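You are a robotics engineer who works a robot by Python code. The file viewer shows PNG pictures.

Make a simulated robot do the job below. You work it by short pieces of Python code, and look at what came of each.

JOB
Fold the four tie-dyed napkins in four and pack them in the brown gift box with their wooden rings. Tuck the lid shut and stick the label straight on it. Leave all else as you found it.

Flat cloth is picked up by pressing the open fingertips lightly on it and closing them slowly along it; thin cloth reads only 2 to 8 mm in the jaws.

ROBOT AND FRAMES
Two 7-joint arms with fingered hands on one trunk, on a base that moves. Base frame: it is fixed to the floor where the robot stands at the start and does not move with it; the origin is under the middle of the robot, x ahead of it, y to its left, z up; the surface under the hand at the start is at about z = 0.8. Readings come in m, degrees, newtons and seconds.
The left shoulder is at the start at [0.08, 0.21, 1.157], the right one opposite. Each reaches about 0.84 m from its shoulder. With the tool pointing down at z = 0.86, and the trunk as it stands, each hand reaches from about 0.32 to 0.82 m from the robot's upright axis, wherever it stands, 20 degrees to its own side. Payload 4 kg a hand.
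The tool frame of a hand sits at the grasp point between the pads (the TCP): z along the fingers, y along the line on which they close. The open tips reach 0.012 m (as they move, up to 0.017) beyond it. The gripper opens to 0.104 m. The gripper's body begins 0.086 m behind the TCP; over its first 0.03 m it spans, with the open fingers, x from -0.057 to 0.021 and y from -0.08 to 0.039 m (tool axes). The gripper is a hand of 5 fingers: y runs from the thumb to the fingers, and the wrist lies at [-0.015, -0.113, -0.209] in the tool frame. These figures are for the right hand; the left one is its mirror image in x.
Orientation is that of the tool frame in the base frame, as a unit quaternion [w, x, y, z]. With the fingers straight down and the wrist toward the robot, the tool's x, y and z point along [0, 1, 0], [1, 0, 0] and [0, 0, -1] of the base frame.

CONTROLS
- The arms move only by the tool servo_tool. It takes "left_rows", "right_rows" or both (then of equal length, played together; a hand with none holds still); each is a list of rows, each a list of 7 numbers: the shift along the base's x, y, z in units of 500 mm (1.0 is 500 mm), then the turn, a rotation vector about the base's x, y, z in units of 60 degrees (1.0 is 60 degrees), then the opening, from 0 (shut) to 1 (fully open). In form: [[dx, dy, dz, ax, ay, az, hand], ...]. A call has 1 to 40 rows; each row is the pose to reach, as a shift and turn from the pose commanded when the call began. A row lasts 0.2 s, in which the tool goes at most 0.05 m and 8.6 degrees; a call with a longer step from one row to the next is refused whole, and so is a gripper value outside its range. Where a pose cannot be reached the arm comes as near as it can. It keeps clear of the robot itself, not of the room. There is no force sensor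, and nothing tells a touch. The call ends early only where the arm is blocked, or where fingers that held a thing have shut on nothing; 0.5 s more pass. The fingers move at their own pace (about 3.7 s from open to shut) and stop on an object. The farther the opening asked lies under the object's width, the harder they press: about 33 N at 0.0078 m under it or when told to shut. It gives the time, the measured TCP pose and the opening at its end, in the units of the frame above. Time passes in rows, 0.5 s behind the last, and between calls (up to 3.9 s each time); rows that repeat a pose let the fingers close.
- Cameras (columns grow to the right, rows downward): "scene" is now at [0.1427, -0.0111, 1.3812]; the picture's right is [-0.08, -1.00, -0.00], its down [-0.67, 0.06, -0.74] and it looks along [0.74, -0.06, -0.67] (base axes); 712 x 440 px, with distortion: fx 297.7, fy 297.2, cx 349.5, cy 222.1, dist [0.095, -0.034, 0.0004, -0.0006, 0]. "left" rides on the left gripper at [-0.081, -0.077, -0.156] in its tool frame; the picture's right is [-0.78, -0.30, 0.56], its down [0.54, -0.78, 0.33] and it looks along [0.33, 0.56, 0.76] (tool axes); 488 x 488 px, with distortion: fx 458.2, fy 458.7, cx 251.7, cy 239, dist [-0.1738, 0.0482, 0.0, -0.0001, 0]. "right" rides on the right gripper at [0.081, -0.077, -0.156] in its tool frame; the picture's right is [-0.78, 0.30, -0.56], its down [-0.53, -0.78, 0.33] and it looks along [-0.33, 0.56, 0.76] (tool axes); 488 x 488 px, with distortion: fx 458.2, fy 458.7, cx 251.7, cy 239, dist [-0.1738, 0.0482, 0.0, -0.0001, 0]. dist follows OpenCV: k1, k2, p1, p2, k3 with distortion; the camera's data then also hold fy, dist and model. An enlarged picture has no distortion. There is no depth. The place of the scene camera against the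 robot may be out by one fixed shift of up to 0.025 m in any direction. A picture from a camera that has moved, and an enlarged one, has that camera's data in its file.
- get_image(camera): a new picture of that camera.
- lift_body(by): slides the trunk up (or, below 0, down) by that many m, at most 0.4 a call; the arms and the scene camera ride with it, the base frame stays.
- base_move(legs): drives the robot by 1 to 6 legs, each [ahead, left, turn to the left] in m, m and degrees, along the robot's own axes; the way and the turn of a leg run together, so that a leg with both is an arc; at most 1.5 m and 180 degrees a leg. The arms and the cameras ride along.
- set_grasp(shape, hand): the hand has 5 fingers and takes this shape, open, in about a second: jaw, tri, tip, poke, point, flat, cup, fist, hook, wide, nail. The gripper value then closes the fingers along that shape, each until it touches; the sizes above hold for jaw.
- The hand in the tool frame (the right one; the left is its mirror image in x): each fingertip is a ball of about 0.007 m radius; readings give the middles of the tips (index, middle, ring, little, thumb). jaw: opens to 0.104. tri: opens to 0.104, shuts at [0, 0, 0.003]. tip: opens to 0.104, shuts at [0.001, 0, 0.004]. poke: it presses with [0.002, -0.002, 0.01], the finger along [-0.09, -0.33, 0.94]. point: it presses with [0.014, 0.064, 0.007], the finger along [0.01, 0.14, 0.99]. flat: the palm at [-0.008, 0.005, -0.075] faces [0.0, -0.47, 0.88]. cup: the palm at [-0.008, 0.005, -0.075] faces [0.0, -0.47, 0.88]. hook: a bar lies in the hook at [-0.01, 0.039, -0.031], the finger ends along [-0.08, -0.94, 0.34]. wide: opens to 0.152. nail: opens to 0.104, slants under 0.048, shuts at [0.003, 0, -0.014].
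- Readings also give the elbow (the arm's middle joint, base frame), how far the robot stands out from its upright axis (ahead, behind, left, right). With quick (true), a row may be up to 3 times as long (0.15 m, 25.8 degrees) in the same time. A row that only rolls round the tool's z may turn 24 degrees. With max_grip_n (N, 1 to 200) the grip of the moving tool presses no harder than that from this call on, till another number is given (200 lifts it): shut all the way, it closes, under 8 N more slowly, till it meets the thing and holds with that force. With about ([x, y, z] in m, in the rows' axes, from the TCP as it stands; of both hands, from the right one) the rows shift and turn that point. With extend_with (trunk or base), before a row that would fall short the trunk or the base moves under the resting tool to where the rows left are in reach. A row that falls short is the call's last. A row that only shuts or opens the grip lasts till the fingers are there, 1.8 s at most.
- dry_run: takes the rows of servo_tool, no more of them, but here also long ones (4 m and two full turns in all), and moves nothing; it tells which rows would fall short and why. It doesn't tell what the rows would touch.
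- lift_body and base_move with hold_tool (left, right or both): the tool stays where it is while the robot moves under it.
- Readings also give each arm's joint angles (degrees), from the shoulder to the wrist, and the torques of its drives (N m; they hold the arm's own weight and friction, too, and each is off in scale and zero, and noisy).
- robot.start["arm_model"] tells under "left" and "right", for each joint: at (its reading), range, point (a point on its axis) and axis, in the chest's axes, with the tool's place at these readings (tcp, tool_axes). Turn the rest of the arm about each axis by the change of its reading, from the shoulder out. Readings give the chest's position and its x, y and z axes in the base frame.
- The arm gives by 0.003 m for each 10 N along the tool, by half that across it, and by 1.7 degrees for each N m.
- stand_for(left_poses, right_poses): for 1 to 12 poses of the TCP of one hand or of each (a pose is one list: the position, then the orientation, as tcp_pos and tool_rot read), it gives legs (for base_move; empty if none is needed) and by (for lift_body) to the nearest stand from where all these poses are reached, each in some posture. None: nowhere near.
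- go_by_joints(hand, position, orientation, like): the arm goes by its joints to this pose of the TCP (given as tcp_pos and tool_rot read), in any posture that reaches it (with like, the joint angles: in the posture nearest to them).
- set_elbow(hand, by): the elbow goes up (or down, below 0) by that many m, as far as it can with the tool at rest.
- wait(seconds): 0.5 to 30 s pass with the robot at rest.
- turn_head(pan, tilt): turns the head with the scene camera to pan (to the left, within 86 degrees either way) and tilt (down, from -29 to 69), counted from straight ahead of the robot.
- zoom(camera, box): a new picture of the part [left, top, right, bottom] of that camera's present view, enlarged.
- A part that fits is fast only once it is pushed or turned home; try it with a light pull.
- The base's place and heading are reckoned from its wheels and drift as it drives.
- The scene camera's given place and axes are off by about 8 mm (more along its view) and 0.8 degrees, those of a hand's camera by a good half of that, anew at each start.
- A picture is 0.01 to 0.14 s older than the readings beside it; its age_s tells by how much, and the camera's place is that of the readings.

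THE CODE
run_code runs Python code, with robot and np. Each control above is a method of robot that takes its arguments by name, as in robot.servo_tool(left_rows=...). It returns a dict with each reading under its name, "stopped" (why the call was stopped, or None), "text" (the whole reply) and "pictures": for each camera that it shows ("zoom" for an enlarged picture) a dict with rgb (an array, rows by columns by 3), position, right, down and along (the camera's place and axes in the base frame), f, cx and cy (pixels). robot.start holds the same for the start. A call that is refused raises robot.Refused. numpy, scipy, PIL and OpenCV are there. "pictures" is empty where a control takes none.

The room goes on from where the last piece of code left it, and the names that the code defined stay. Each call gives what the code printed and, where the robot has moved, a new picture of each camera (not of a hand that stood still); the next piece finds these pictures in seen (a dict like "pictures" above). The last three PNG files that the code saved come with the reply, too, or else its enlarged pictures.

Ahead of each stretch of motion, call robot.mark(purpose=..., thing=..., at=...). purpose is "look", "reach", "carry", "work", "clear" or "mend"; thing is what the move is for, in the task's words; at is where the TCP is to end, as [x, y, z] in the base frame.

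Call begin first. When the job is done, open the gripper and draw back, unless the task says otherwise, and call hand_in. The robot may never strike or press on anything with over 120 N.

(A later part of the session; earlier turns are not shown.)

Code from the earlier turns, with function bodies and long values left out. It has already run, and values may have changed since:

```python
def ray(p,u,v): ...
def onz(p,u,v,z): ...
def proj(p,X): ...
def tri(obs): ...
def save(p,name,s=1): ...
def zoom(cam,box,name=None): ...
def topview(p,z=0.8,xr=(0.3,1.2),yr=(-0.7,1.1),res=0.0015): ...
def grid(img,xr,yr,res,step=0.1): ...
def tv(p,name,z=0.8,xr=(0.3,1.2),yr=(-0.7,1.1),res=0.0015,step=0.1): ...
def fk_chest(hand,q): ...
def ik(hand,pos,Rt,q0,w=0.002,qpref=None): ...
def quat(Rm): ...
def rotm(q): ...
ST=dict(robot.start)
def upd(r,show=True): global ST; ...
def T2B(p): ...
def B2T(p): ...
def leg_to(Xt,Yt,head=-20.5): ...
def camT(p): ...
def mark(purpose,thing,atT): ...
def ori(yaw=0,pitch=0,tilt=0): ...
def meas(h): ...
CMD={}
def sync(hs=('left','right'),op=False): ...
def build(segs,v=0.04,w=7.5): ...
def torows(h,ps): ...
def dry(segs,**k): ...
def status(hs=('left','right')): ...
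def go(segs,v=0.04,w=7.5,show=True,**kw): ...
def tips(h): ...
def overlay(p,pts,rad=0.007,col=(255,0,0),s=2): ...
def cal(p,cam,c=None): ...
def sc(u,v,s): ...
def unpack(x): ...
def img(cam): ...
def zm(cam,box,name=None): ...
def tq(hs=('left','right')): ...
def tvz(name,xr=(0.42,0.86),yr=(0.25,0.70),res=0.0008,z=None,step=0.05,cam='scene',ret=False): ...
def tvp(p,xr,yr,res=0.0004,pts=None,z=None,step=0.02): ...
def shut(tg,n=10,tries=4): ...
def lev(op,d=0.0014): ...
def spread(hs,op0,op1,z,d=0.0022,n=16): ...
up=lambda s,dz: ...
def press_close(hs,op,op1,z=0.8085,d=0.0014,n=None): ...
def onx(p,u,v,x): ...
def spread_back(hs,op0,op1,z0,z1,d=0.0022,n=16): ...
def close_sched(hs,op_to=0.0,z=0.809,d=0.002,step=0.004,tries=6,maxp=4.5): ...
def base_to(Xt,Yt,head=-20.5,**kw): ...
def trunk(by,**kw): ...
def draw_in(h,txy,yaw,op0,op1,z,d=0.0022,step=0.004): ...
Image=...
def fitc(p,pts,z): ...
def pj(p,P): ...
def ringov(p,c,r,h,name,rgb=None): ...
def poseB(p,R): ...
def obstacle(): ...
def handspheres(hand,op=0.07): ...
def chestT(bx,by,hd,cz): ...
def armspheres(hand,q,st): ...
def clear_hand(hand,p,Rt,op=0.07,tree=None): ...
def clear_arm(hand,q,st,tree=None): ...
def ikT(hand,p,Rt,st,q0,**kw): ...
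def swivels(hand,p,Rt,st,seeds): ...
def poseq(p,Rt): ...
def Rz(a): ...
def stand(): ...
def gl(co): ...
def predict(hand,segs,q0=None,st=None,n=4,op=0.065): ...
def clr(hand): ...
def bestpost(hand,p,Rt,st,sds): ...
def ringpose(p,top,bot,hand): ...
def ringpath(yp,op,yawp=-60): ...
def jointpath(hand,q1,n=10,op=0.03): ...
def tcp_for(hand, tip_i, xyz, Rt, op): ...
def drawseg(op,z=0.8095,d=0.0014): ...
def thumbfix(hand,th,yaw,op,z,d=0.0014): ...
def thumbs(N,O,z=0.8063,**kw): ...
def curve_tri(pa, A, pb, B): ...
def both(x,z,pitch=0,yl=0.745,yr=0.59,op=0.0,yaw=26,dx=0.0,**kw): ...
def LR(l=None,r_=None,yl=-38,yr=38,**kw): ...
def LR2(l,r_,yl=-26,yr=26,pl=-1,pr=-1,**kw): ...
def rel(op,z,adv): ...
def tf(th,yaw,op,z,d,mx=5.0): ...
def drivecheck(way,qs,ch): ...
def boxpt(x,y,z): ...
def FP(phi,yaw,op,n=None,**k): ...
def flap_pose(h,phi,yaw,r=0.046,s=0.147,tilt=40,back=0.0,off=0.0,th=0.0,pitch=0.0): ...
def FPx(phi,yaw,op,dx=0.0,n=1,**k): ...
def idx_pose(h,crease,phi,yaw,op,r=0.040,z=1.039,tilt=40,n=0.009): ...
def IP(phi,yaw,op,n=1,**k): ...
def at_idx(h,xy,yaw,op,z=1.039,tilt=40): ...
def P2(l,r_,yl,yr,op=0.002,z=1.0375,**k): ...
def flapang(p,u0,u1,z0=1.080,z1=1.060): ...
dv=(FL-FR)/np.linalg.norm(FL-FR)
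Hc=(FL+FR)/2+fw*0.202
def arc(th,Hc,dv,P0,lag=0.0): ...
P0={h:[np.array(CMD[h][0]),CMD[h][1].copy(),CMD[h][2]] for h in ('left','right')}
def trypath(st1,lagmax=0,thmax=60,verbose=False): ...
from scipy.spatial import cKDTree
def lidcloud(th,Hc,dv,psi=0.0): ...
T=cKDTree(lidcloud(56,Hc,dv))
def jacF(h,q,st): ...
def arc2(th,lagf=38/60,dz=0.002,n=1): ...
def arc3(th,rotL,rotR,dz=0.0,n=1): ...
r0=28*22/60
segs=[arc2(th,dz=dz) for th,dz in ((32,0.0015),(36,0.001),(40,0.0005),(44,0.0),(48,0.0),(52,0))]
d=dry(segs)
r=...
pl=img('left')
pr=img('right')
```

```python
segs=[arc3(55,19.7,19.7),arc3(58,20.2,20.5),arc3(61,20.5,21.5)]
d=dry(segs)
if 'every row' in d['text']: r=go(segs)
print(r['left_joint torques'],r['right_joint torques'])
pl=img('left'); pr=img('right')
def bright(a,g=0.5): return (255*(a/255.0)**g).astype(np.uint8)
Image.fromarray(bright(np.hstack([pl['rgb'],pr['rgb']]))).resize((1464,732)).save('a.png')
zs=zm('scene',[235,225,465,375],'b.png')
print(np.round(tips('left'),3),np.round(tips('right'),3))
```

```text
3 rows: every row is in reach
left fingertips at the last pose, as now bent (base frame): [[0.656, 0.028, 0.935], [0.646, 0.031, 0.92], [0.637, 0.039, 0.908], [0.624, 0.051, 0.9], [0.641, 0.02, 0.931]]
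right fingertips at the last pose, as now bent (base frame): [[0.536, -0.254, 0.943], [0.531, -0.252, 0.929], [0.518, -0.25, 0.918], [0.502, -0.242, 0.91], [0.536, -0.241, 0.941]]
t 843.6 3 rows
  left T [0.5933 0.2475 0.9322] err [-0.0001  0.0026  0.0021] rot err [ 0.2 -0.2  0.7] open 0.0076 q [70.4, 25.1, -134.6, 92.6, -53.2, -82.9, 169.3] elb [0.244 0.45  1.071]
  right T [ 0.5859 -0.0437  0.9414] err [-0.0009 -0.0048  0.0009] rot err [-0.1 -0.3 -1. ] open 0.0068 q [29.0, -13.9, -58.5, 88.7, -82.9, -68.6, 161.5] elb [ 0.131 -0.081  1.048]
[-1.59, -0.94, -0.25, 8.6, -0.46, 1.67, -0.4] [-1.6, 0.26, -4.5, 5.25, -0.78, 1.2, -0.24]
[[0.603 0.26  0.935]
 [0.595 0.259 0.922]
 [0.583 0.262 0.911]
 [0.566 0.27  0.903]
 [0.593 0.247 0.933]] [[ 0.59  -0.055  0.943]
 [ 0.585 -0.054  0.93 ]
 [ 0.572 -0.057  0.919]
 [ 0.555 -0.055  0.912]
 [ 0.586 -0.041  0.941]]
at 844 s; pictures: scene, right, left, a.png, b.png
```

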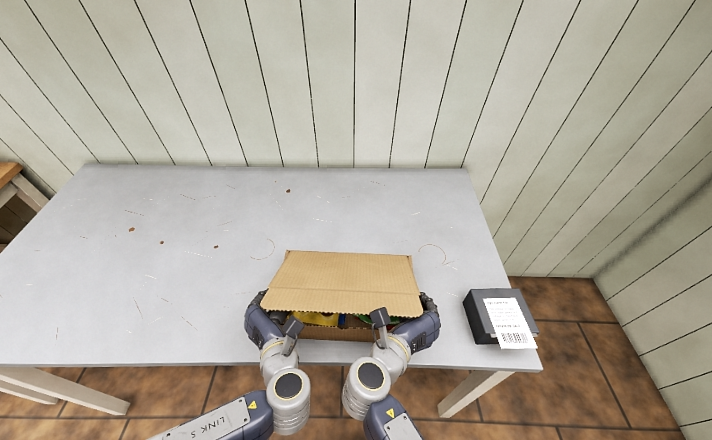

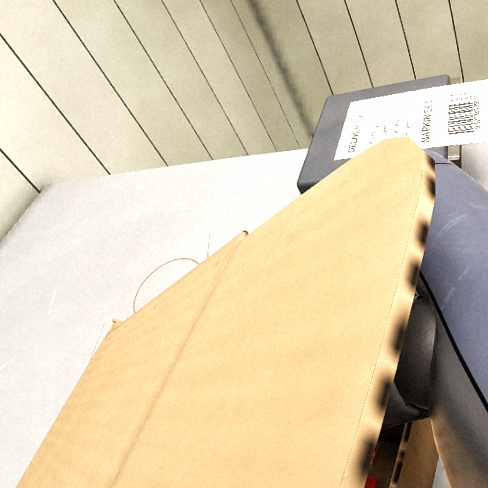

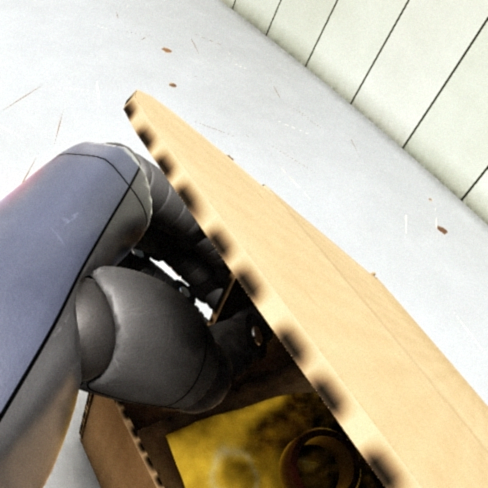

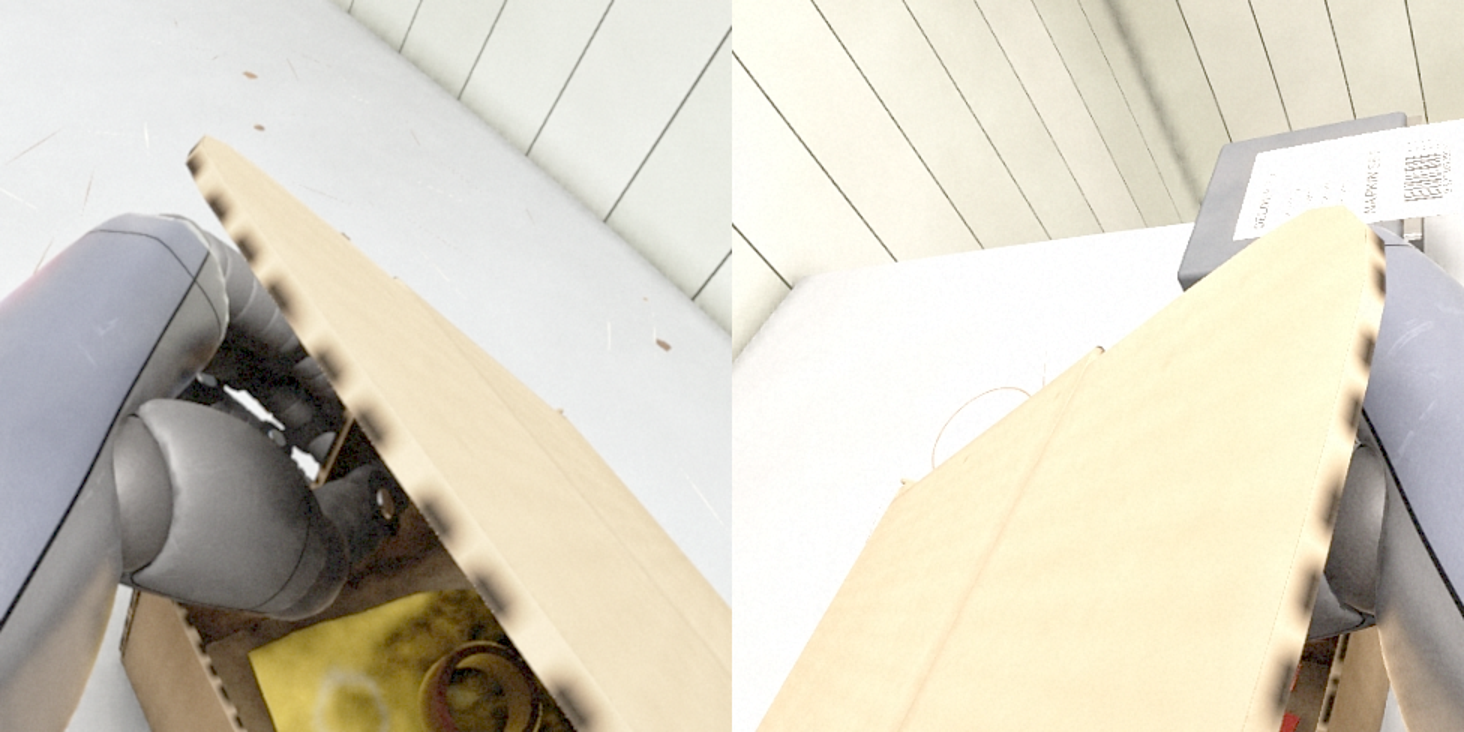

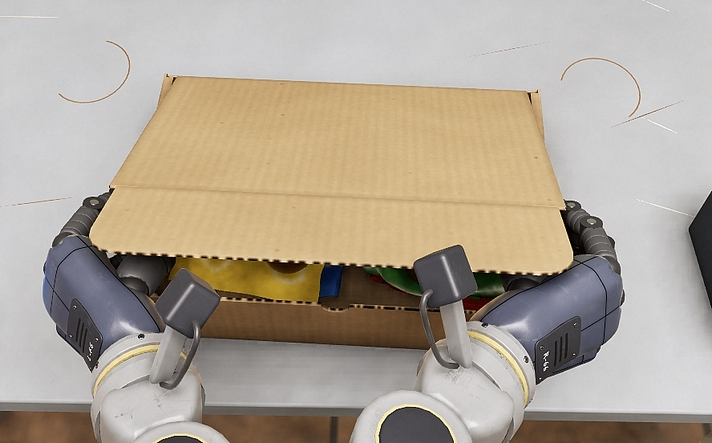

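```python
mark('clear','right side flap',[0.55,-0.15,0.97])
pL,RL,_=CMD['left']; pR,RR,_=CMD['right']; pL=np.array(pL); pR=np.array(pR)
segs=[dict(left=(pL+dv*0.009,RL,0.002),right=(pR-dv*0.009,RR,0.002),n=3),
      dict(right=(pR-dv*0.012,RR,0.03),n=5)]
d=dry(segs)
if 'every row' in d['text']: r=go(segs)
print(r['left_joint torques'],r['right_joint torques'])
pl=img('left'); pr=img('right')
Image.fromarray(bright(np.hstack([pl['rgb'],pr['rgb']]),0.6)).resize((1464,732)).save('a.png')
zs=zm('scene',[235,225,465,375],'b.png')
print(np.round(tips('left'),3),np.round(tips('right'),3),RR)
```

```text
8 rows: every row is in reach
left fingertips at the last pose, as now bent (base frame): [[0.658, 0.037, 0.933], [0.65, 0.039, 0.92], [0.64, 0.047, 0.908], [0.628, 0.059, 0.9], [0.643, 0.029, 0.93]]
right fingertips at the last pose, as now bent (base frame): [[0.532, -0.265, 0.943], [0.526, -0.263, 0.929], [0.514, -0.261, 0.918], [0.498, -0.253, 0.91], [0.531, -0.252, 0.941]]
t 846.2 8 rows
  left T [0.5947 0.2531 0.9312] err [ 0.0009 -0.0008  0.0011] rot err [-0.  -0.   0.1] open 0.0082 q [71.0, 26.7, -135.4, 93.2, -52.4, -82.1, 169.8] elb [0.246 0.457 1.075]
  right T [ 0.5863 -0.0521  0.941 ] err [-0.     -0.0013  0.0005] rot err [-0.1  0.  -0.5] open 0.0295 q [28.1, -15.7, -54.5, 90.2, -83.7, -64.9, 160.3] elb [ 0.122 -0.077  1.051]
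[0.04, 1.18, 0.42, 7.1, -0.46, 0.44, -0.25] [0.53, 1.17, -2.27, 6.02, -1.14, -0.05, -0.06]
[[0.603 0.263 0.934]
 [0.596 0.266 0.922]
 [0.584 0.267 0.909]
 [0.568 0.275 0.901]
 [0.593 0.251 0.932]] [[ 0.594 -0.074  0.945]
 [ 0.585 -0.074  0.931]
 [ 0.575 -0.077  0.918]
 [ 0.557 -0.079  0.911]
 [ 0.589 -0.03   0.938]] [[ 0.4766  0.0457  0.8779]
 [ 0.0527 -0.9983  0.0233]
 [ 0.8775  0.0352 -0.4782]]
at 846 s; pictures: scene, right, left, a.png, b.png
```

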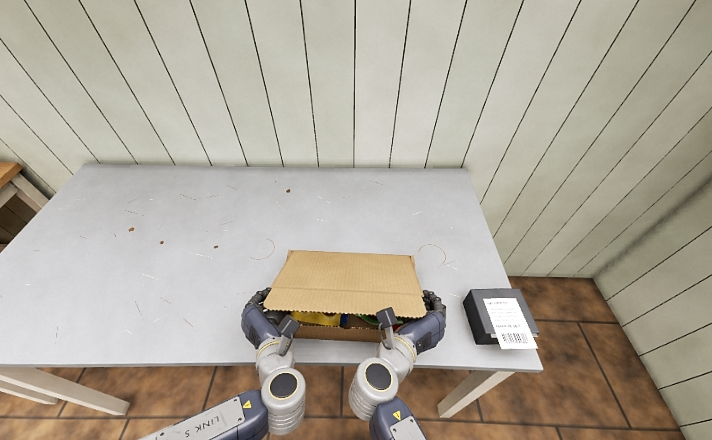

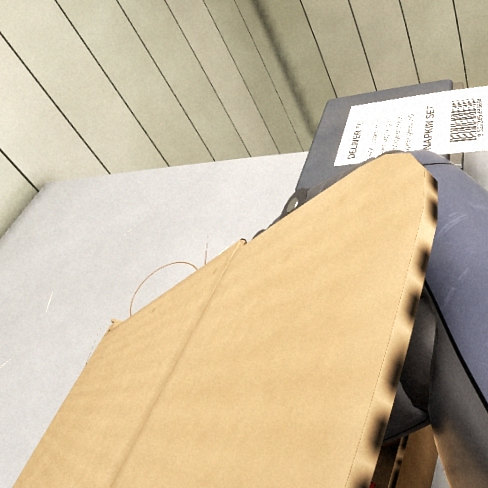

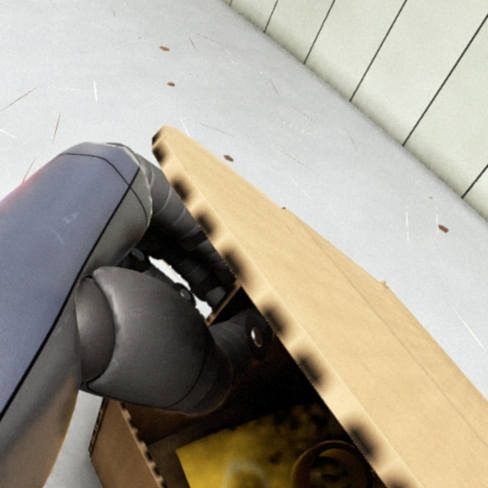

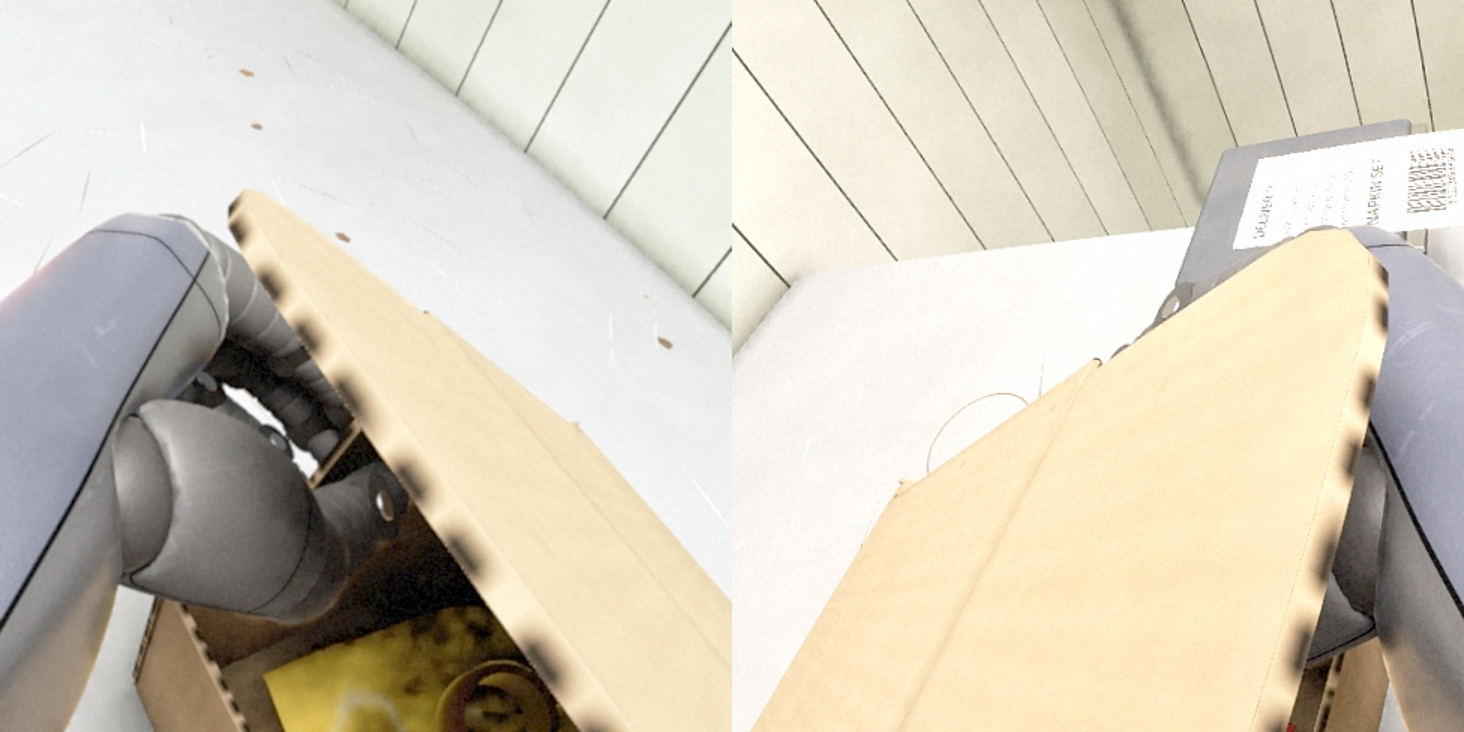

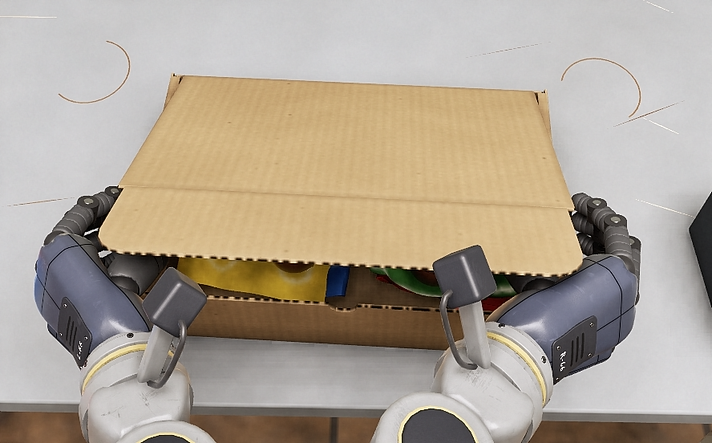

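```python
a=onz(zs,172,75,0.889); b=onz(zs,548,93,0.889); print(a,b,np.linalg.norm(a-b))
dv=(a-b)/np.linalg.norm(a-b); fw=np.array([dv[1],-dv[0],0]); Hc=(a+b)/2-fw*0.002; print(Hc,np.degrees(np.arctan2(fw[1],fw[0])))
def lidpt(th,s,v=0.0,psi=0.0,r=0.0,n=0.0):
    """point on the lid (s) and tuck flap (r), n along the outer normal of the last panel"""
    U=np.array([0,0,1.0]); a=np.radians(th); b=np.radians(th+psi)
    return Hc+(U*np.cos(a)-fw*np.sin(a))*s+(U*np.cos(b)-fw*np.sin(b))*r+(U*np.sin(b)+fw*np.cos(b))*n+dv*v
for th in (56,58,60,62): print(th,np.round(proj(zs,[lidpt(th,0.197,0.158),lidpt(th,0.197,-0.158),lidpt(th,0.197,0,0,0.076)]),0).tolist())
def boxcloud(th,psi=0.0,step=0.006):
    P=[lidpt(th,s,v) for s in np.arange(0,0.198,step) for v in np.arange(-0.157,0.158,step)]
    P+=[lidpt(th,0.197,v,psi,r_) for r_ in np.arange(0,0.077,step) for v in np.arange(-0.151,0.152,step)]
    for sg in (1,-1):
        for s in np.arange(0,0.193,step):
            wmax=min(0.071,np.interp(s,[0,0.021,0.05,0.085,0.164,0.192],[0,0.032,0.053,0.071,0.071,0]))
            P+=[lidpt(th,s,sg*0.155,0,0,-w) for w in np.arange(0,wmax+1e-4,step)]
        P+=[Hc-fw*x+dv*sg*v+[0,0,-z] for x in np.arange(0,0.203,step) for v in (0.159,0.167) for z in np.arange(0,0.088,step)]
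    P+=[Hc-fw*x+dv*v+[0,0,-z] for x in (-0.002,0.2) for v in np.arange(-0.167,0.168,step) for z in np.arange(0,0.088,step)]
    P+=[[x,y,0.8745] for x in np.arange(0.50,0.646,0.008) for y in np.arange(-0.327,-0.207,0.008)]
    P+=[[x,-0.208,z] for x in np.arange(0.533,0.646,0.008) for z in np.arange(0.80,0.875,0.008)]
    return np.array(P)
OB=cKDTree(boxcloud(59))
pR,RR,_=CMD['right']; pR=np.array(pR)
segsR=[dict(right=(pR-RR[:,2]*0.05+[0,0,0.002],RR,0.03)),
       dict(right=([0.535,-0.135,0.975],ori(-78,0,55),0.025)),
       dict(right=([0.52,-0.15,1.05],ori(-42,-5,30),0.018)),
       dict(right=([0.515,-0.06,1.09],ori(-12,-8,8),0.012)),
       dict(right=([0.512,0.05,1.07],ori(-2.5,-8,0),0.008))]
predict('right',segsR,op=0.03); d=dry(segsR)
```

```text
[0.7469 0.2599 0.889 ] [ 0.7287 -0.0779  0.889 ] 0.3382604330159412
[0.7358 0.0911 0.889 ] -3.0973926196890824
56 [[118.0, 180.0], [578.0, 204.0], [339.0, 253.0]]
58 [[119.0, 189.0], [577.0, 213.0], [339.0, 267.0]]
60 [[119.0, 198.0], [576.0, 222.0], [338.0, 280.0]]
62 [[120.0, 206.0], [575.0, 230.0], [338.0, 293.0]]
[ 0.542 -0.052  0.966] hand 0.011 arm 0.033 err 0.0 [ 22. -26. -48.  99. -89. -63. 158.]
[ 0.535 -0.135  0.975] hand 0.012 arm 0.064 err 0.0 [ 15. -33. -18. 115. -62. -37. 129.]
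[ 0.52 -0.15  1.05] hand 0.051 arm 0.098 err 0.0 [-16. -22.  27. 136.   6. -66.  46.]
[ 0.515 -0.06   1.09 ] hand 0.046 arm 0.165 err 0.0 [-30.   0.  19. 139. -10. -95.  21.]
[0.512 0.05  1.07 ] hand 0.031 arm 0.162 err 0.0 [-46.   7.   3. 127. -31. -98.  30.]
19 rows: every row is in reach
right fingertips at the last pose, as now bent (base frame): [[0.519, -0.136, 1.069], [0.513, -0.152, 1.069], [0.507, -0.167, 1.073], [0.501, -0.181, 1.086], [0.477, -0.125, 1.064]]
at 846 s; pictures: scene
```

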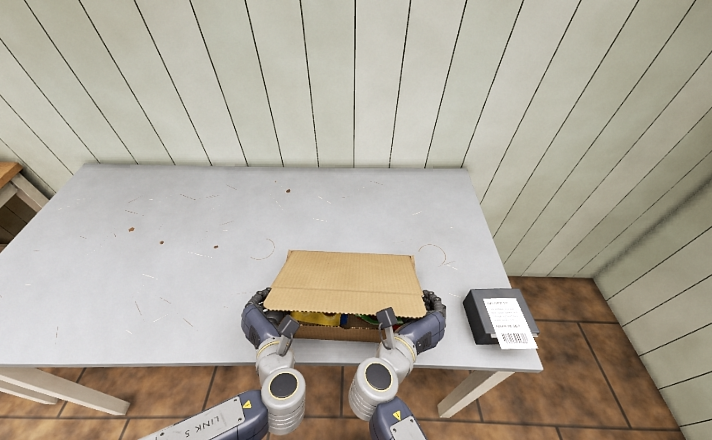

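```python
OB=cKDTree(boxcloud(57.6))
mark('reach','tuck flap of the lid',[0.512,0.06,1.065])
segsR[-1]=dict(right=([0.512,0.06,1.068],ori(-3,-8,0),0.007))
d=dry(segsR)
if 'every row' in d['text']: r=go(segsR)
pl=img('left'); pr=img('right')
Image.fromarray(bright(np.hstack([pl['rgb'],pr['rgb']]),0.8)).resize((1464,732)).save('a.png')
zs=zm('scene',[235,225,465,375],'b.png')
print(np.round(tips('right'),4),ST['right_fingertips'])
```

```text
20 rows: every row is in reach
right fingertips at the last pose, as now bent (base frame): [[0.523, -0.127, 1.067], [0.516, -0.143, 1.067], [0.51, -0.157, 1.071], [0.504, -0.171, 1.084], [0.48, -0.115, 1.062]]
t 851.0 20 rows
  right T [0.5121 0.0591 1.0685] err [ 0.0001 -0.0009  0.0005] rot err [-0.1 -0.1 -0.1] open 0.0072 q [-45.1, 7.9, -0.2, 126.3, -32.5, -98.9, 32.8] elb [ 0.226 -0.092  1.036]
[[0.5238 0.0643 1.0664]
 [0.5234 0.0473 1.0666]
 [0.5212 0.0306 1.0706]
 [0.5224 0.0159 1.0822]
 [0.5007 0.0586 1.0642]] [[0.0058, 0.0109, 0.0037], [-0.0112, 0.0115, 0.0036], [-0.028, 0.0108, -0.0005], [-0.0426, 0.0144, -0.0117], [-0.0011, -0.0119, 0.0026]]
at 851 s; pictures: scene, right, left, a.png, b.png
```

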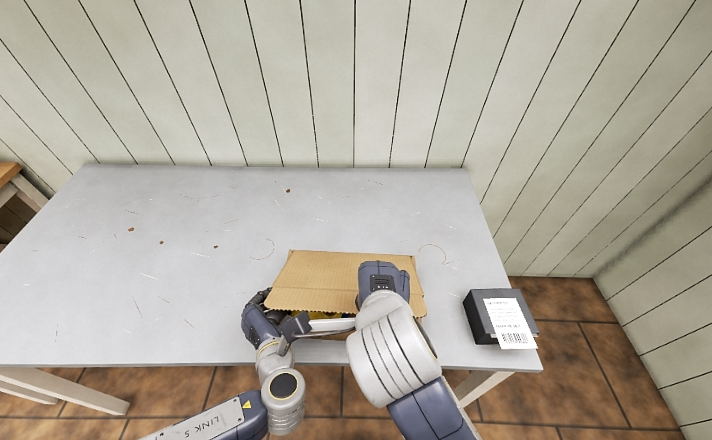

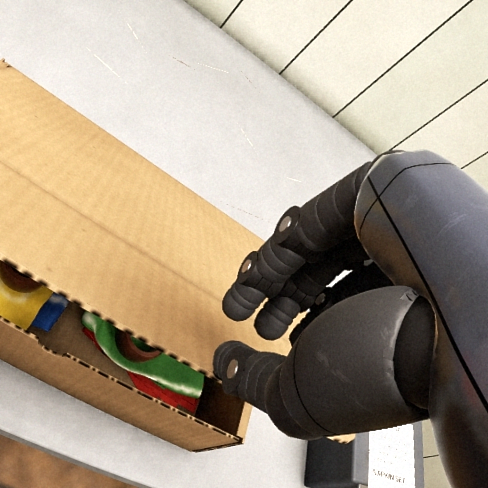

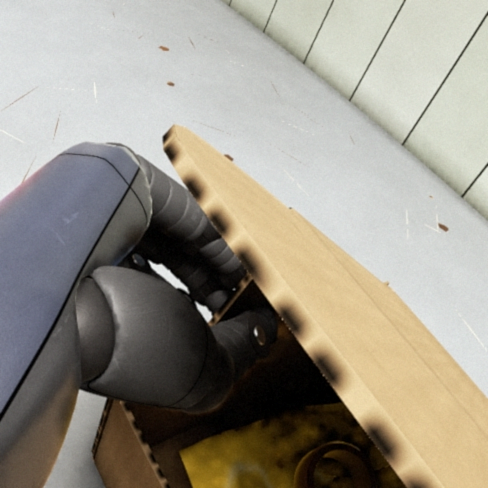

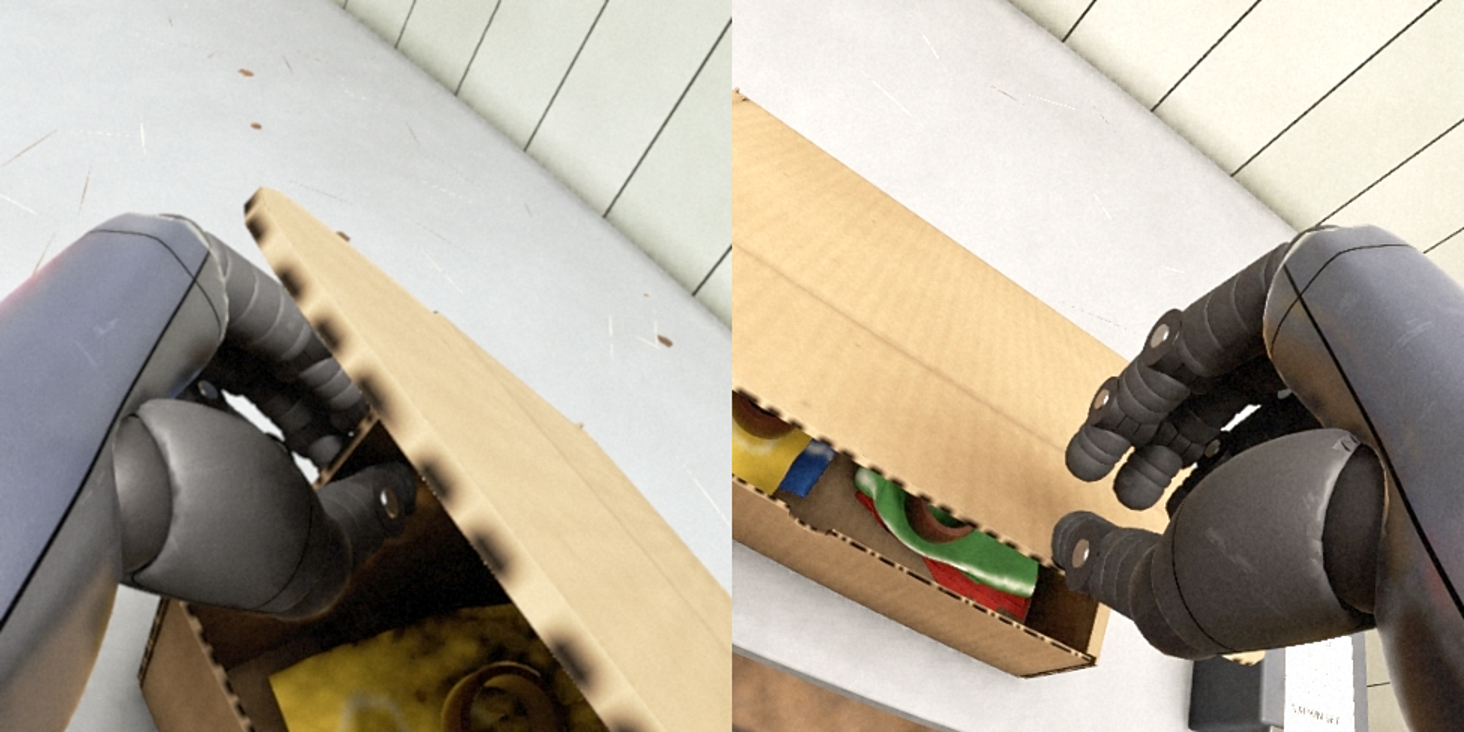

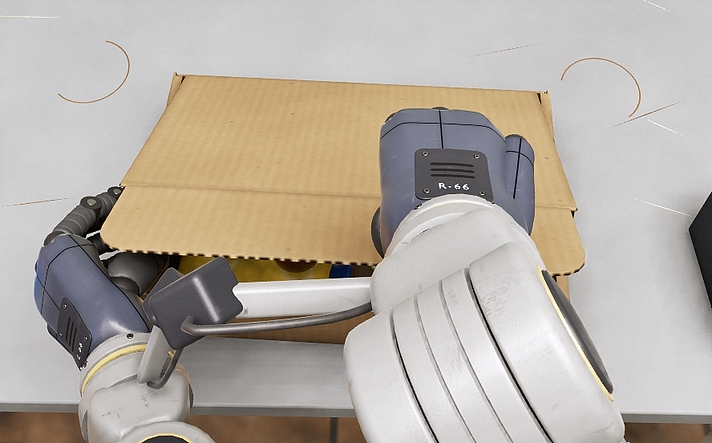

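```python
def lineXZ(obs):
    """lines parallel to dv: obs=[(picture,u,v)...] -> (x along fw from the hinge, z)"""
    A=[];b=[]
    for p,u,v in obs:
        o,d=ray(p,u,v); o2=np.array([(o-Hc)@fw,o[2]]); d2=np.array([d@fw,d[2]]); d2/=np.linalg.norm(d2); n=np.array([-d2[1],d2[0]]); A.append(n); b.append(n@o2)
    x=np.linalg.lstsq(np.array(A),np.array(b),rcond=None)[0]; return np.round(x,4),np.round(np.array(A)@x-np.array(b),4)
print('edge',lineXZ([(pr,5,262),(pr,100,314),(pr,205,371),(zs,130,251),(zs,300,261),(zs,560,275),(pl,180,168),(pl,381,447)]))
print('crease',lineXZ([(pr,5,165),(pr,200,292),(zs,125,186),(zs,570,209)]))
print('front wall top',lineXZ([(pr,5,322),(pr,200,425),(zs,240,297),(zs,350,305)]))
print('model edge',(lidpt(57.6,0.197,0,0,0.076)-Hc)@fw,lidpt(57.6,0.197,0,0,0.076)[2],'crease',(lidpt(57.6,0.197)-Hc)@fw,lidpt(57.6,0.197)[2])
pL,RL,_=CMD['left']; pL=np.array(pL)
q0=np.array(ST['left_joint angles'],float)
for yaw,pit,tl in ((-90,0,0),(-90,0,25),(-90,0,-25),(-60,-10,0),(-45,-20,0),(-70,-15,20),(-90,-20,30),(0,0,-40),(0,-10,-40),(-30,-15,-20)):
    Rm=ori(yaw,pit,tl); p=Hc+fw*0.014+[0,0,-0.022]
    q,e1,e2=ikT('left',p,Rm,stand(),np.array([40,60,-90,70,90,-50,-40.]))
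    print((yaw,pit,tl),np.round(q),round(e1,3),np.round(clear_hand('left',p,Rm,0.0),3),np.round(clear_arm('left',q,stand())[:2],3),'z axis',np.round(Rm[:,2],2))
```

```text
edge (array([-0.2277,  1.0297]), array([ 0.0013,  0.    , -0.0003, -0.0005, -0.0001, -0.0003, -0.0004,  0.0003]))
crease (array([-0.1596,  0.9841]), array([-0.0008,  0.0008,  0.0001, -0.0001]))
front wall top (array([-0.2356,  0.9859]), array([-0.0006,  0.0005, -0.0005,  0.0006]))
model edge -0.23050152366205007 1.035280715029266 crease -0.16633260132389696 0.9945578786108623
(-90, 0, 0) [-10.  64. -74.   4. 113. -57. -96.] 0.005 [-0.003  0.055] [0.076 0.182] z axis [ 0.  0. -1.]
(-90, 0, 25) [  9.  55. -81.  39.  95. -34. -89.] 0.0 [-0.03   0.053] [0.042 0.171] z axis [ 0.42  0.   -0.91]
(-90, 0, -25) [  -9.   65. -111.    4.  151.  -59.  -85.] 0.019 [-0.001  0.043] [0.078 0.185] z axis [-0.42 -0.   -0.91]
(-60, -10, 0) [  8.  54. -75.  33. 103. -35. -64.] 0.0 [-0.009  0.053] [0.044 0.164] z axis [ 0.09 -0.15 -0.98]
(-45, -20, 0) [ 17.  47. -81.  47.  92. -14. -46.] 0.0 [-0.025  0.052] [0.006 0.145] z axis [ 0.24 -0.24 -0.94]
(-70, -15, 20) [ 16.  47. -78.  46.  95. -20. -76.] 0.0 [-0.018  0.053] [0.012 0.151] z axis [ 0.4  -0.11 -0.91]
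(-90, -20, 30) [  11.   43.  -58.   35.  115.  -40. -127.] 0.0 [-0.016  0.053] [0.002 0.133] z axis [ 0.5  -0.3  -0.81]
(0, 0, -40) [ 17.  44. -75.  45.  74. -18.  23.] 0.0 [-0.015  0.038] [-0.001  0.134] z axis [ 0.   -0.64 -0.77]
(0, -10, -40) [ 18.  37. -68.  47.  75. -10.   6.] 0.0 [-0.02   0.039] [-0.029  0.12 ] z axis [ 0.13 -0.64 -0.75]
(-30, -15, -20) [ 15.  47. -74.  40. 103. -23. -41.] 0.0 [-0.015  0.048] [0.013 0.142] z axis [ 0.04 -0.42 -0.91]
at 851 s; pictures: none, as the robot has not moved
```

```python
LL=0.194; BYAW=float(np.degrees(np.arctan2(fw[1],fw[0])))
def tuckpose(th,psi,p,rf=0.046,op=0.021,v=0.0,n=0.009):
    c=lidpt(th,LL,v,psi,rf,n); Rm=ori(BYAW,-p,0)
    return c-Rm@np.array([-0.0025,op/2+0.0075,0.0035]),Rm,op
sched=[(58.3,0,8),(58.3,8,8),(58.3,16,8),(58.3,24,10),(58.3,32,18),(58.3,40,26),(58.3,48,31),(58.5,56,32),(59,66,32),(59.5,76,32),(60,86,32),(60.5,96,32),(61,104,32),(62,109,32),(66,105,32),(70,101,32),(75,96,32)]
segsT=[dict(right=tuckpose(*s),n=1) for s in sched]
for s,g in zip(sched,segsT): print(s,np.round(g['right'][0],4))
d=dry(segsT)
for st1 in (stand(),(0.127,0.102,0.2,1.28),(0.15,0.102,0.2,1.30)):
    q=np.array(ST['right_joint angles'],float); o=[]
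    for g in segsT:
        q,e1,e2=ikT('right',g['right'][0],g['right'][1],st1,q); o.append(np.r_[q,e1*1000])
    print(np.round(st1,3),np.round(np.array(o)[[0,3,6,12,16]]).astype(int).tolist())
    for yaw,pit,tl in ((-90,0,8),(-85,-10,10),(-75,-10,5)):
        Rm=ori(yaw,pit,tl); p=Hc+fw*0.022+[0,0.01,-0.02]
        q,e1,e2=ikT('left',p,Rm,st1,np.array([40,60,-90,70,90,-50,-40.]))
        print('   L',(yaw,pit,tl),np.round(q),round(e1,3),np.round(clear_hand('left',p,Rm,0.0),3),np.round(clear_arm('left',q,st1)[:2],3))
```

```text
(58.3, 0, 8) [0.5185 0.1054 1.0237]
(58.3, 8, 8) [0.5144 0.1056 1.0186]
(58.3, 16, 8) [0.511  0.1058 1.013 ]
(58.3, 24, 10) [0.5085 0.1059 1.0063]
(58.3, 32, 18) [0.507  0.106  0.9975]
(58.3, 40, 26) [0.5067 0.106  0.9885]
(58.3, 48, 31) [0.5073 0.106  0.9804]
(58.5, 56, 32) [0.5081 0.1059 0.9729]
(59, 66, 32) [0.51   0.1058 0.9633]
(59.5, 76, 32) [0.5133 0.1056 0.9544]
(60, 86, 32) [0.5179 0.1054 0.9463]
(60.5, 96, 32) [0.5237 0.1051 0.9394]
(61, 104, 32) [0.5288 0.1048 0.9344]
(62, 109, 32) [0.5317 0.1046 0.9295]
(66, 105, 32) [0.5258 0.105  0.9173]
(70, 101, 32) [0.5207 0.1052 0.9048]
(75, 96, 32) [0.5157 0.1055 0.8886]
20 rows: every row is in reach
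right fingertips at the last pose, as now bent (base frame): [[0.532, -0.081, 0.891], [0.525, -0.097, 0.891], [0.517, -0.112, 0.895], [0.507, -0.123, 0.906], [0.511, -0.079, 0.88]]
[0.127 0.102 0.2   1.336] [[-48, 8, -3, 115, -35, -92, 43, 0], [-50, 3, -4, 114, -38, -88, 48, 0], [-56, -9, -9, 106, -65, -72, 74, 0], [-54, -9, -6, 97, -69, -65, 82, 0], [-56, -9, -7, 88, -73, -64, 92, 0]]
   L (-90, 0, 8) [  -9.   64.  -70.    4.  111.  -56. -102.] 0.001 [0.002 0.056] [0.077 0.182]
   L (-85, -10, 10) [  -1.   58.  -65.   14.  114.  -52. -104.] 0.0 [0.001 0.056] [0.058 0.167]
   L (-75, -10, 5) [  2.  57. -68.  20. 111. -47. -90.] 0.0 [0.001 0.055] [0.057 0.167]
[0.127 0.102 0.2   1.28 ] [[-48, 17, -2, 119, -35, -103, 36, 0], [-50, 11, -4, 119, -38, -99, 41, 0], [-56, -6, -9, 115, -62, -78, 64, 0], [-54, -7, -7, 106, -64, -70, 71, 0], [-55, -10, -8, 99, -69, -68, 81, 0]]
   L (-90, 0, 8) [  1.  66. -75.  22. 105. -58. -87.] 0.0 [0.002 0.056] [0.066 0.182]
   L (-85, -10, 10) [  9.  60. -71.  31. 107. -52. -89.] 0.0 [0.001 0.056] [0.057 0.167]
   L (-75, -10, 5) [ 10.  60. -73.  35. 105. -47. -75.] 0.0 [0.001 0.055] [0.056 0.167]
[0.15  0.102 0.2   1.3  ] [[-51, 11, -4, 120, -37, -101, 41, 0], [-52, 6, -6, 120, -40, -97, 46, 0], [-59, -9, -11, 113, -66, -80, 70, 0], [-57, -10, -8, 104, -67, -72, 78, 0], [-58, -12, -9, 97, -71, -70, 88, 0]]
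   L (-90, 0, 8) [  5.  63. -77.  31. 102. -54. -84.] 0.0 [0.002 0.056] [0.077 0.182]
   L (-85, -10, 10) [ 12.  57. -74.  38. 105. -49. -87.] 0.0 [0.001 0.056] [0.058 0.167]
   L (-75, -10, 5) [ 14.  56. -76.  41. 102. -44. -73.] 0.0 [0.001 0.055] [0.057 0.167]
at 851 s; pictures: scene
```

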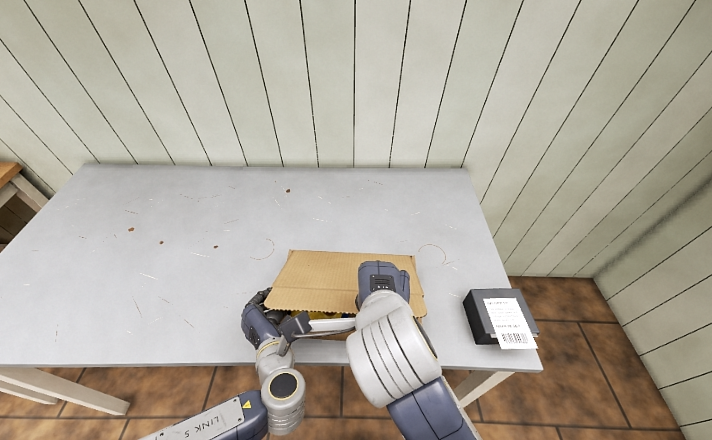

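```python
mark('reach','tuck flap of the lid',list(tuckpose(58.3,0,8)[0]))
segs=[dict(right=tuckpose(58.3,0,8,rf=0.07,n=0.03,v=-0.008),n=2),
      dict(right=tuckpose(58.3,0,8,rf=0.066,n=0.0125,v=-0.004),n=2),
      dict(right=tuckpose(58.3,0,8,rf=0.046,n=0.0105),n=2)]
d=dry(segs)
if 'every row' in d['text']:
    r=go(segs)
    pL,RL,_=CMD['left']; pL=np.array(pL)
    mark('clear','left side flap',list(pL))
    segs=[dict(left=(pL+dv*0.002+[0,0,0.002],RL,0.03),n=5)]
    d=dry(segs)
    if 'every row' in d['text']: r=go(segs)
pl=img('left'); pr=img('right')
Image.fromarray(bright(np.hstack([pl['rgb'],pr['rgb']]),0.8)).resize((1464,732)).save('a.png')
zs=zm('scene',[235,225,465,375],'b.png')
```

```text
6 rows: every row is in reach
right fingertips at the last pose, as now bent (base frame): [[0.536, -0.083, 1.023], [0.529, -0.098, 1.023], [0.521, -0.114, 1.027], [0.516, -0.127, 1.039], [0.512, -0.079, 1.02]]
t 853.2 6 rows
  right T [0.5193 0.1047 1.0256] err [ 0.0001 -0.0006  0.0006] rot err [-0.  -0.2 -0. ] open 0.0196 q [-48.1, 7.9, -3.3, 115.3, -35.0, -92.4, 43.2] elb [ 0.226 -0.092  1.036]
5 rows: every row is in reach
left fingertips at the last pose, as now bent (base frame): [[0.656, 0.036, 0.934], [0.651, 0.041, 0.922], [0.64, 0.046, 0.909], [0.627, 0.059, 0.902], [0.644, 0.029, 0.932]]
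t 855.4 5 rows
  left T [0.5941 0.255  0.9317] err [ 0.0002 -0.0009 -0.0004] rot err [ 0.1  0.2 -0.2] open 0.0314 q [71.5, 27.4, -135.9, 93.9, -51.9, -82.0, 169.7] elb [0.245 0.461 1.077]
at 855 s; pictures: scene, right, left, a.png, b.png
```

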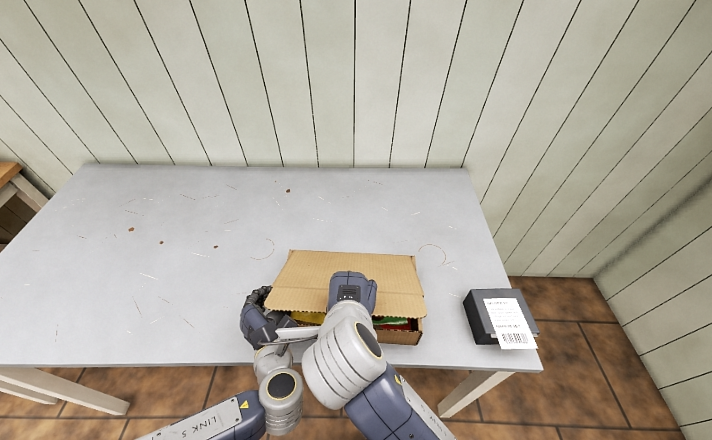

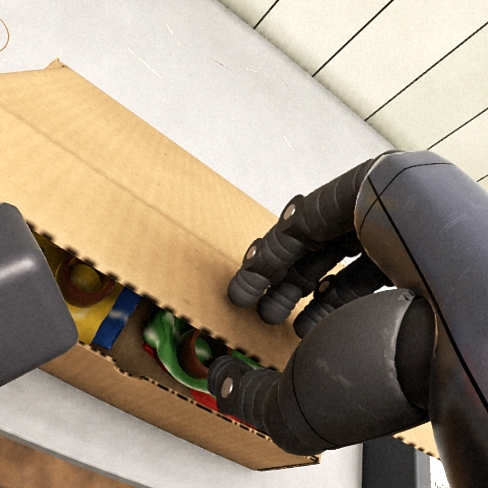

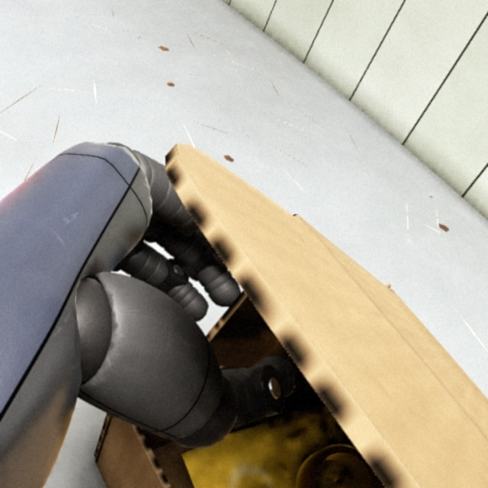

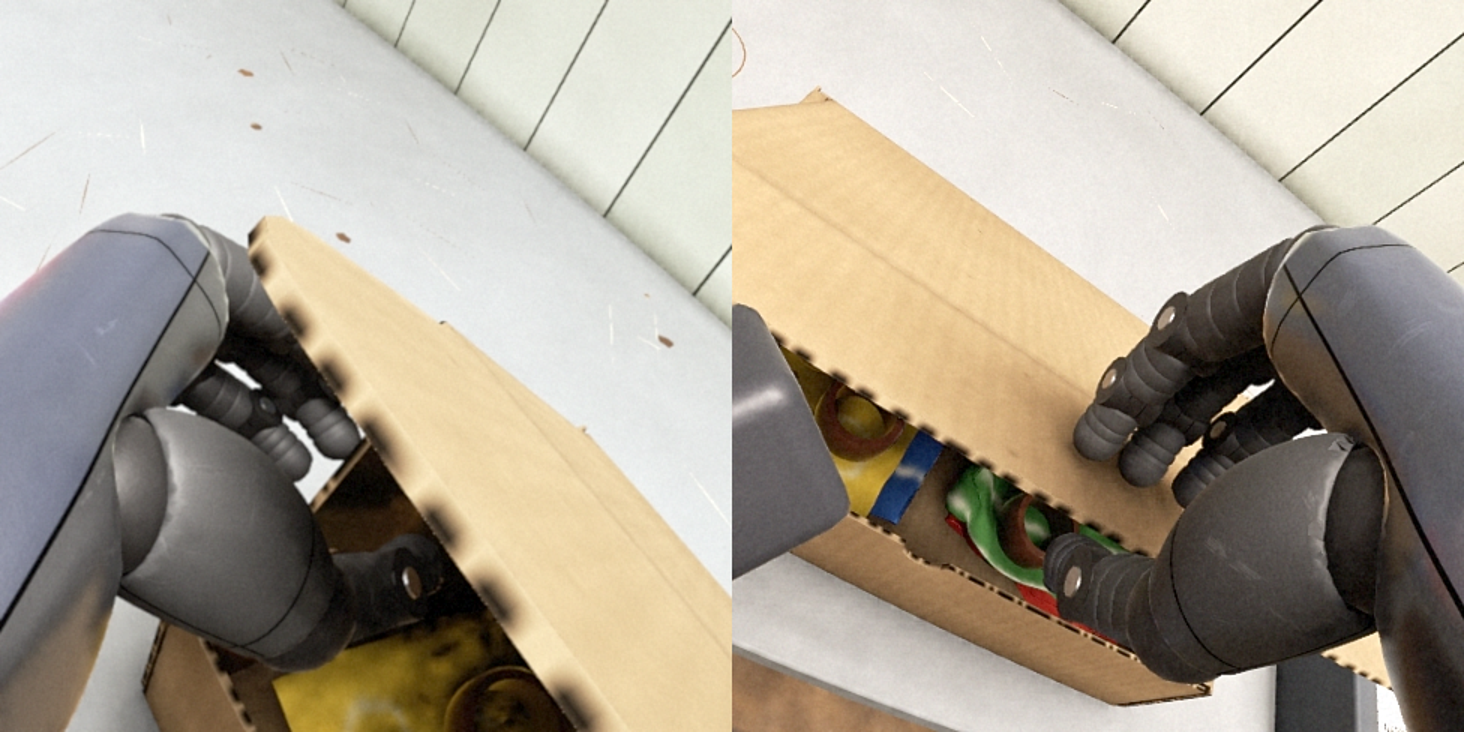

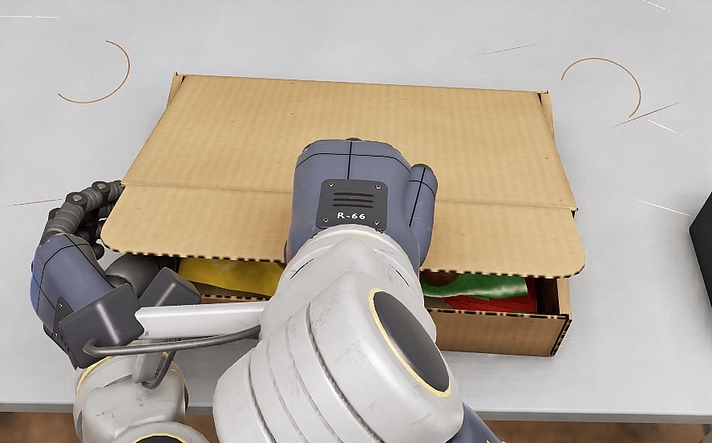

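```python
OB=cKDTree(boxcloud(58.3))
pL,RL,_=CMD['left']; pL=np.array(pL)
Rb=ori(-75,-10,5); pb=Hc+fw*0.024+dv*0.016+[0,0,-0.02]
segsL=[dict(left=(pL-RL[:,2]*0.05+dv*0.004+[0,0,0.003],RL,0.03)),
       dict(left=([0.555,0.345,0.965],ori(62,0,-52),0.024)),
       dict(left=([0.60,0.37,1.01],ori(25,0,-32),0.012)),
       dict(left=([0.68,0.34,1.02],ori(-20,-8,-12),0.0)),
       dict(left=([0.755,0.22,0.97],ori(-60,-10,3),0.0)),
       dict(left=(pb+fw*0.008+[0,0,0.04],Rb,0.0)),
       dict(left=(pb+fw*0.004,Rb,0.0),n=2)]
predict('left',segsL,op=0.02,n=6); d=dry(segsL)
```

```text
[0.552 0.271 0.96 ] hand 0.003 arm 0.051 err 0.0009 [  74.   34. -145.  105.  -49.  -91.  170.]
[0.555 0.345 0.965] hand 0.02 arm 0.075 err 0.0019 [  95.   52. -145.  115.  -38.  -61.  161.]
[0.6  0.37 1.01] hand 0.07 arm 0.108 err 0.0 [  70.   96. -134.  111.   -1.  -23.  147.]
[0.68 0.34 1.02] hand 0.098 arm 0.162 err 0.0 [  53.  100. -132.   88.  -15.    7.  132.]
[0.755 0.22  0.97 ] hand 0.057 arm 0.139 err 0.0 [  30.   82. -120.   56.  -27.   29.  105.]
[0.769 0.105 0.909] hand 0.021 arm 0.097 err 0.0 [   6.   69. -111.   26.  -25.   42.   89.]
[0.765 0.106 0.869] hand 0.004 arm 0.061 err 0.0 [   1.   63. -107.   15.  -23.   45.   82.]
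29 rows: every row is in reach
left fingertips at the last pose, as now bent (base frame): [[0.745, -0.192, 0.868], [0.762, -0.193, 0.87], [0.778, -0.194, 0.874], [0.791, -0.196, 0.889], [0.756, -0.148, 0.862]]
at 855 s; pictures: scene
```

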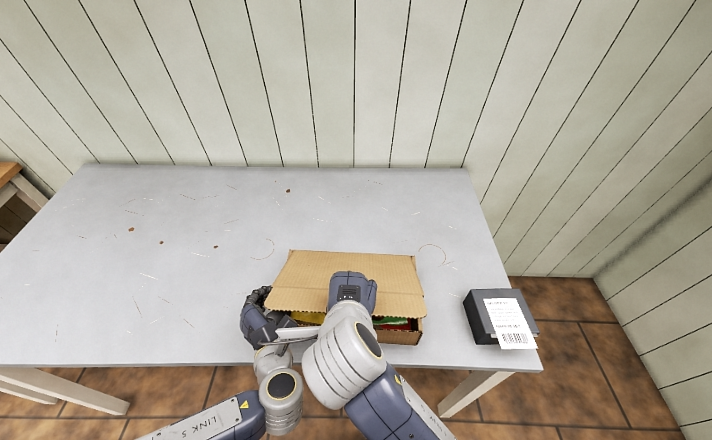

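```python
mark('reach','back wall of the gift box (to steady it)',list(pb))
segs=segsL[:-1]
d=dry(segs)
if 'every row' in d['text']: r=go(segs)
pl=img('left'); pr=img('right')
Image.fromarray(np.hstack([pl['rgb'],pr['rgb']])).resize((1464,732)).save('a.png')
zs=zm('scene',[235,205,465,375],'b.png')
print(np.round(tips('left'),4),ST['left_fingertips'])
```

```text
27 rows: every row is in reach
left fingertips at the last pose, as now bent (base frame): [[0.749, -0.193, 0.908], [0.765, -0.195, 0.91], [0.782, -0.195, 0.914], [0.795, -0.197, 0.929], [0.76, -0.149, 0.902]]
t 864.0 27 rows
  left T [0.7689 0.1044 0.9091] err [ 0.0003 -0.001   0.0001] rot err [-0.1 -0.1 -0. ] open 0.0 q [8.4, 60.9, -76.7, 29.5, 112.6, -46.2, -81.3] elb [0.465 0.37  1.186]
[[0.7641 0.0981 0.9044]
 [0.7802 0.104  0.9066]
 [0.7963 0.1094 0.9132]
 [0.8092 0.1131 0.925 ]
 [0.7687 0.109  0.9073]] [[-0.0067, 0.0039, 0.0049], [0.0105, 0.0028, 0.004], [0.028, 0.0029, -0.0012], [0.0423, 0.0048, -0.0116], [0.0009, -0.0047, 0.0011]]
at 864 s; pictures: scene, left, a.png, b.png
```

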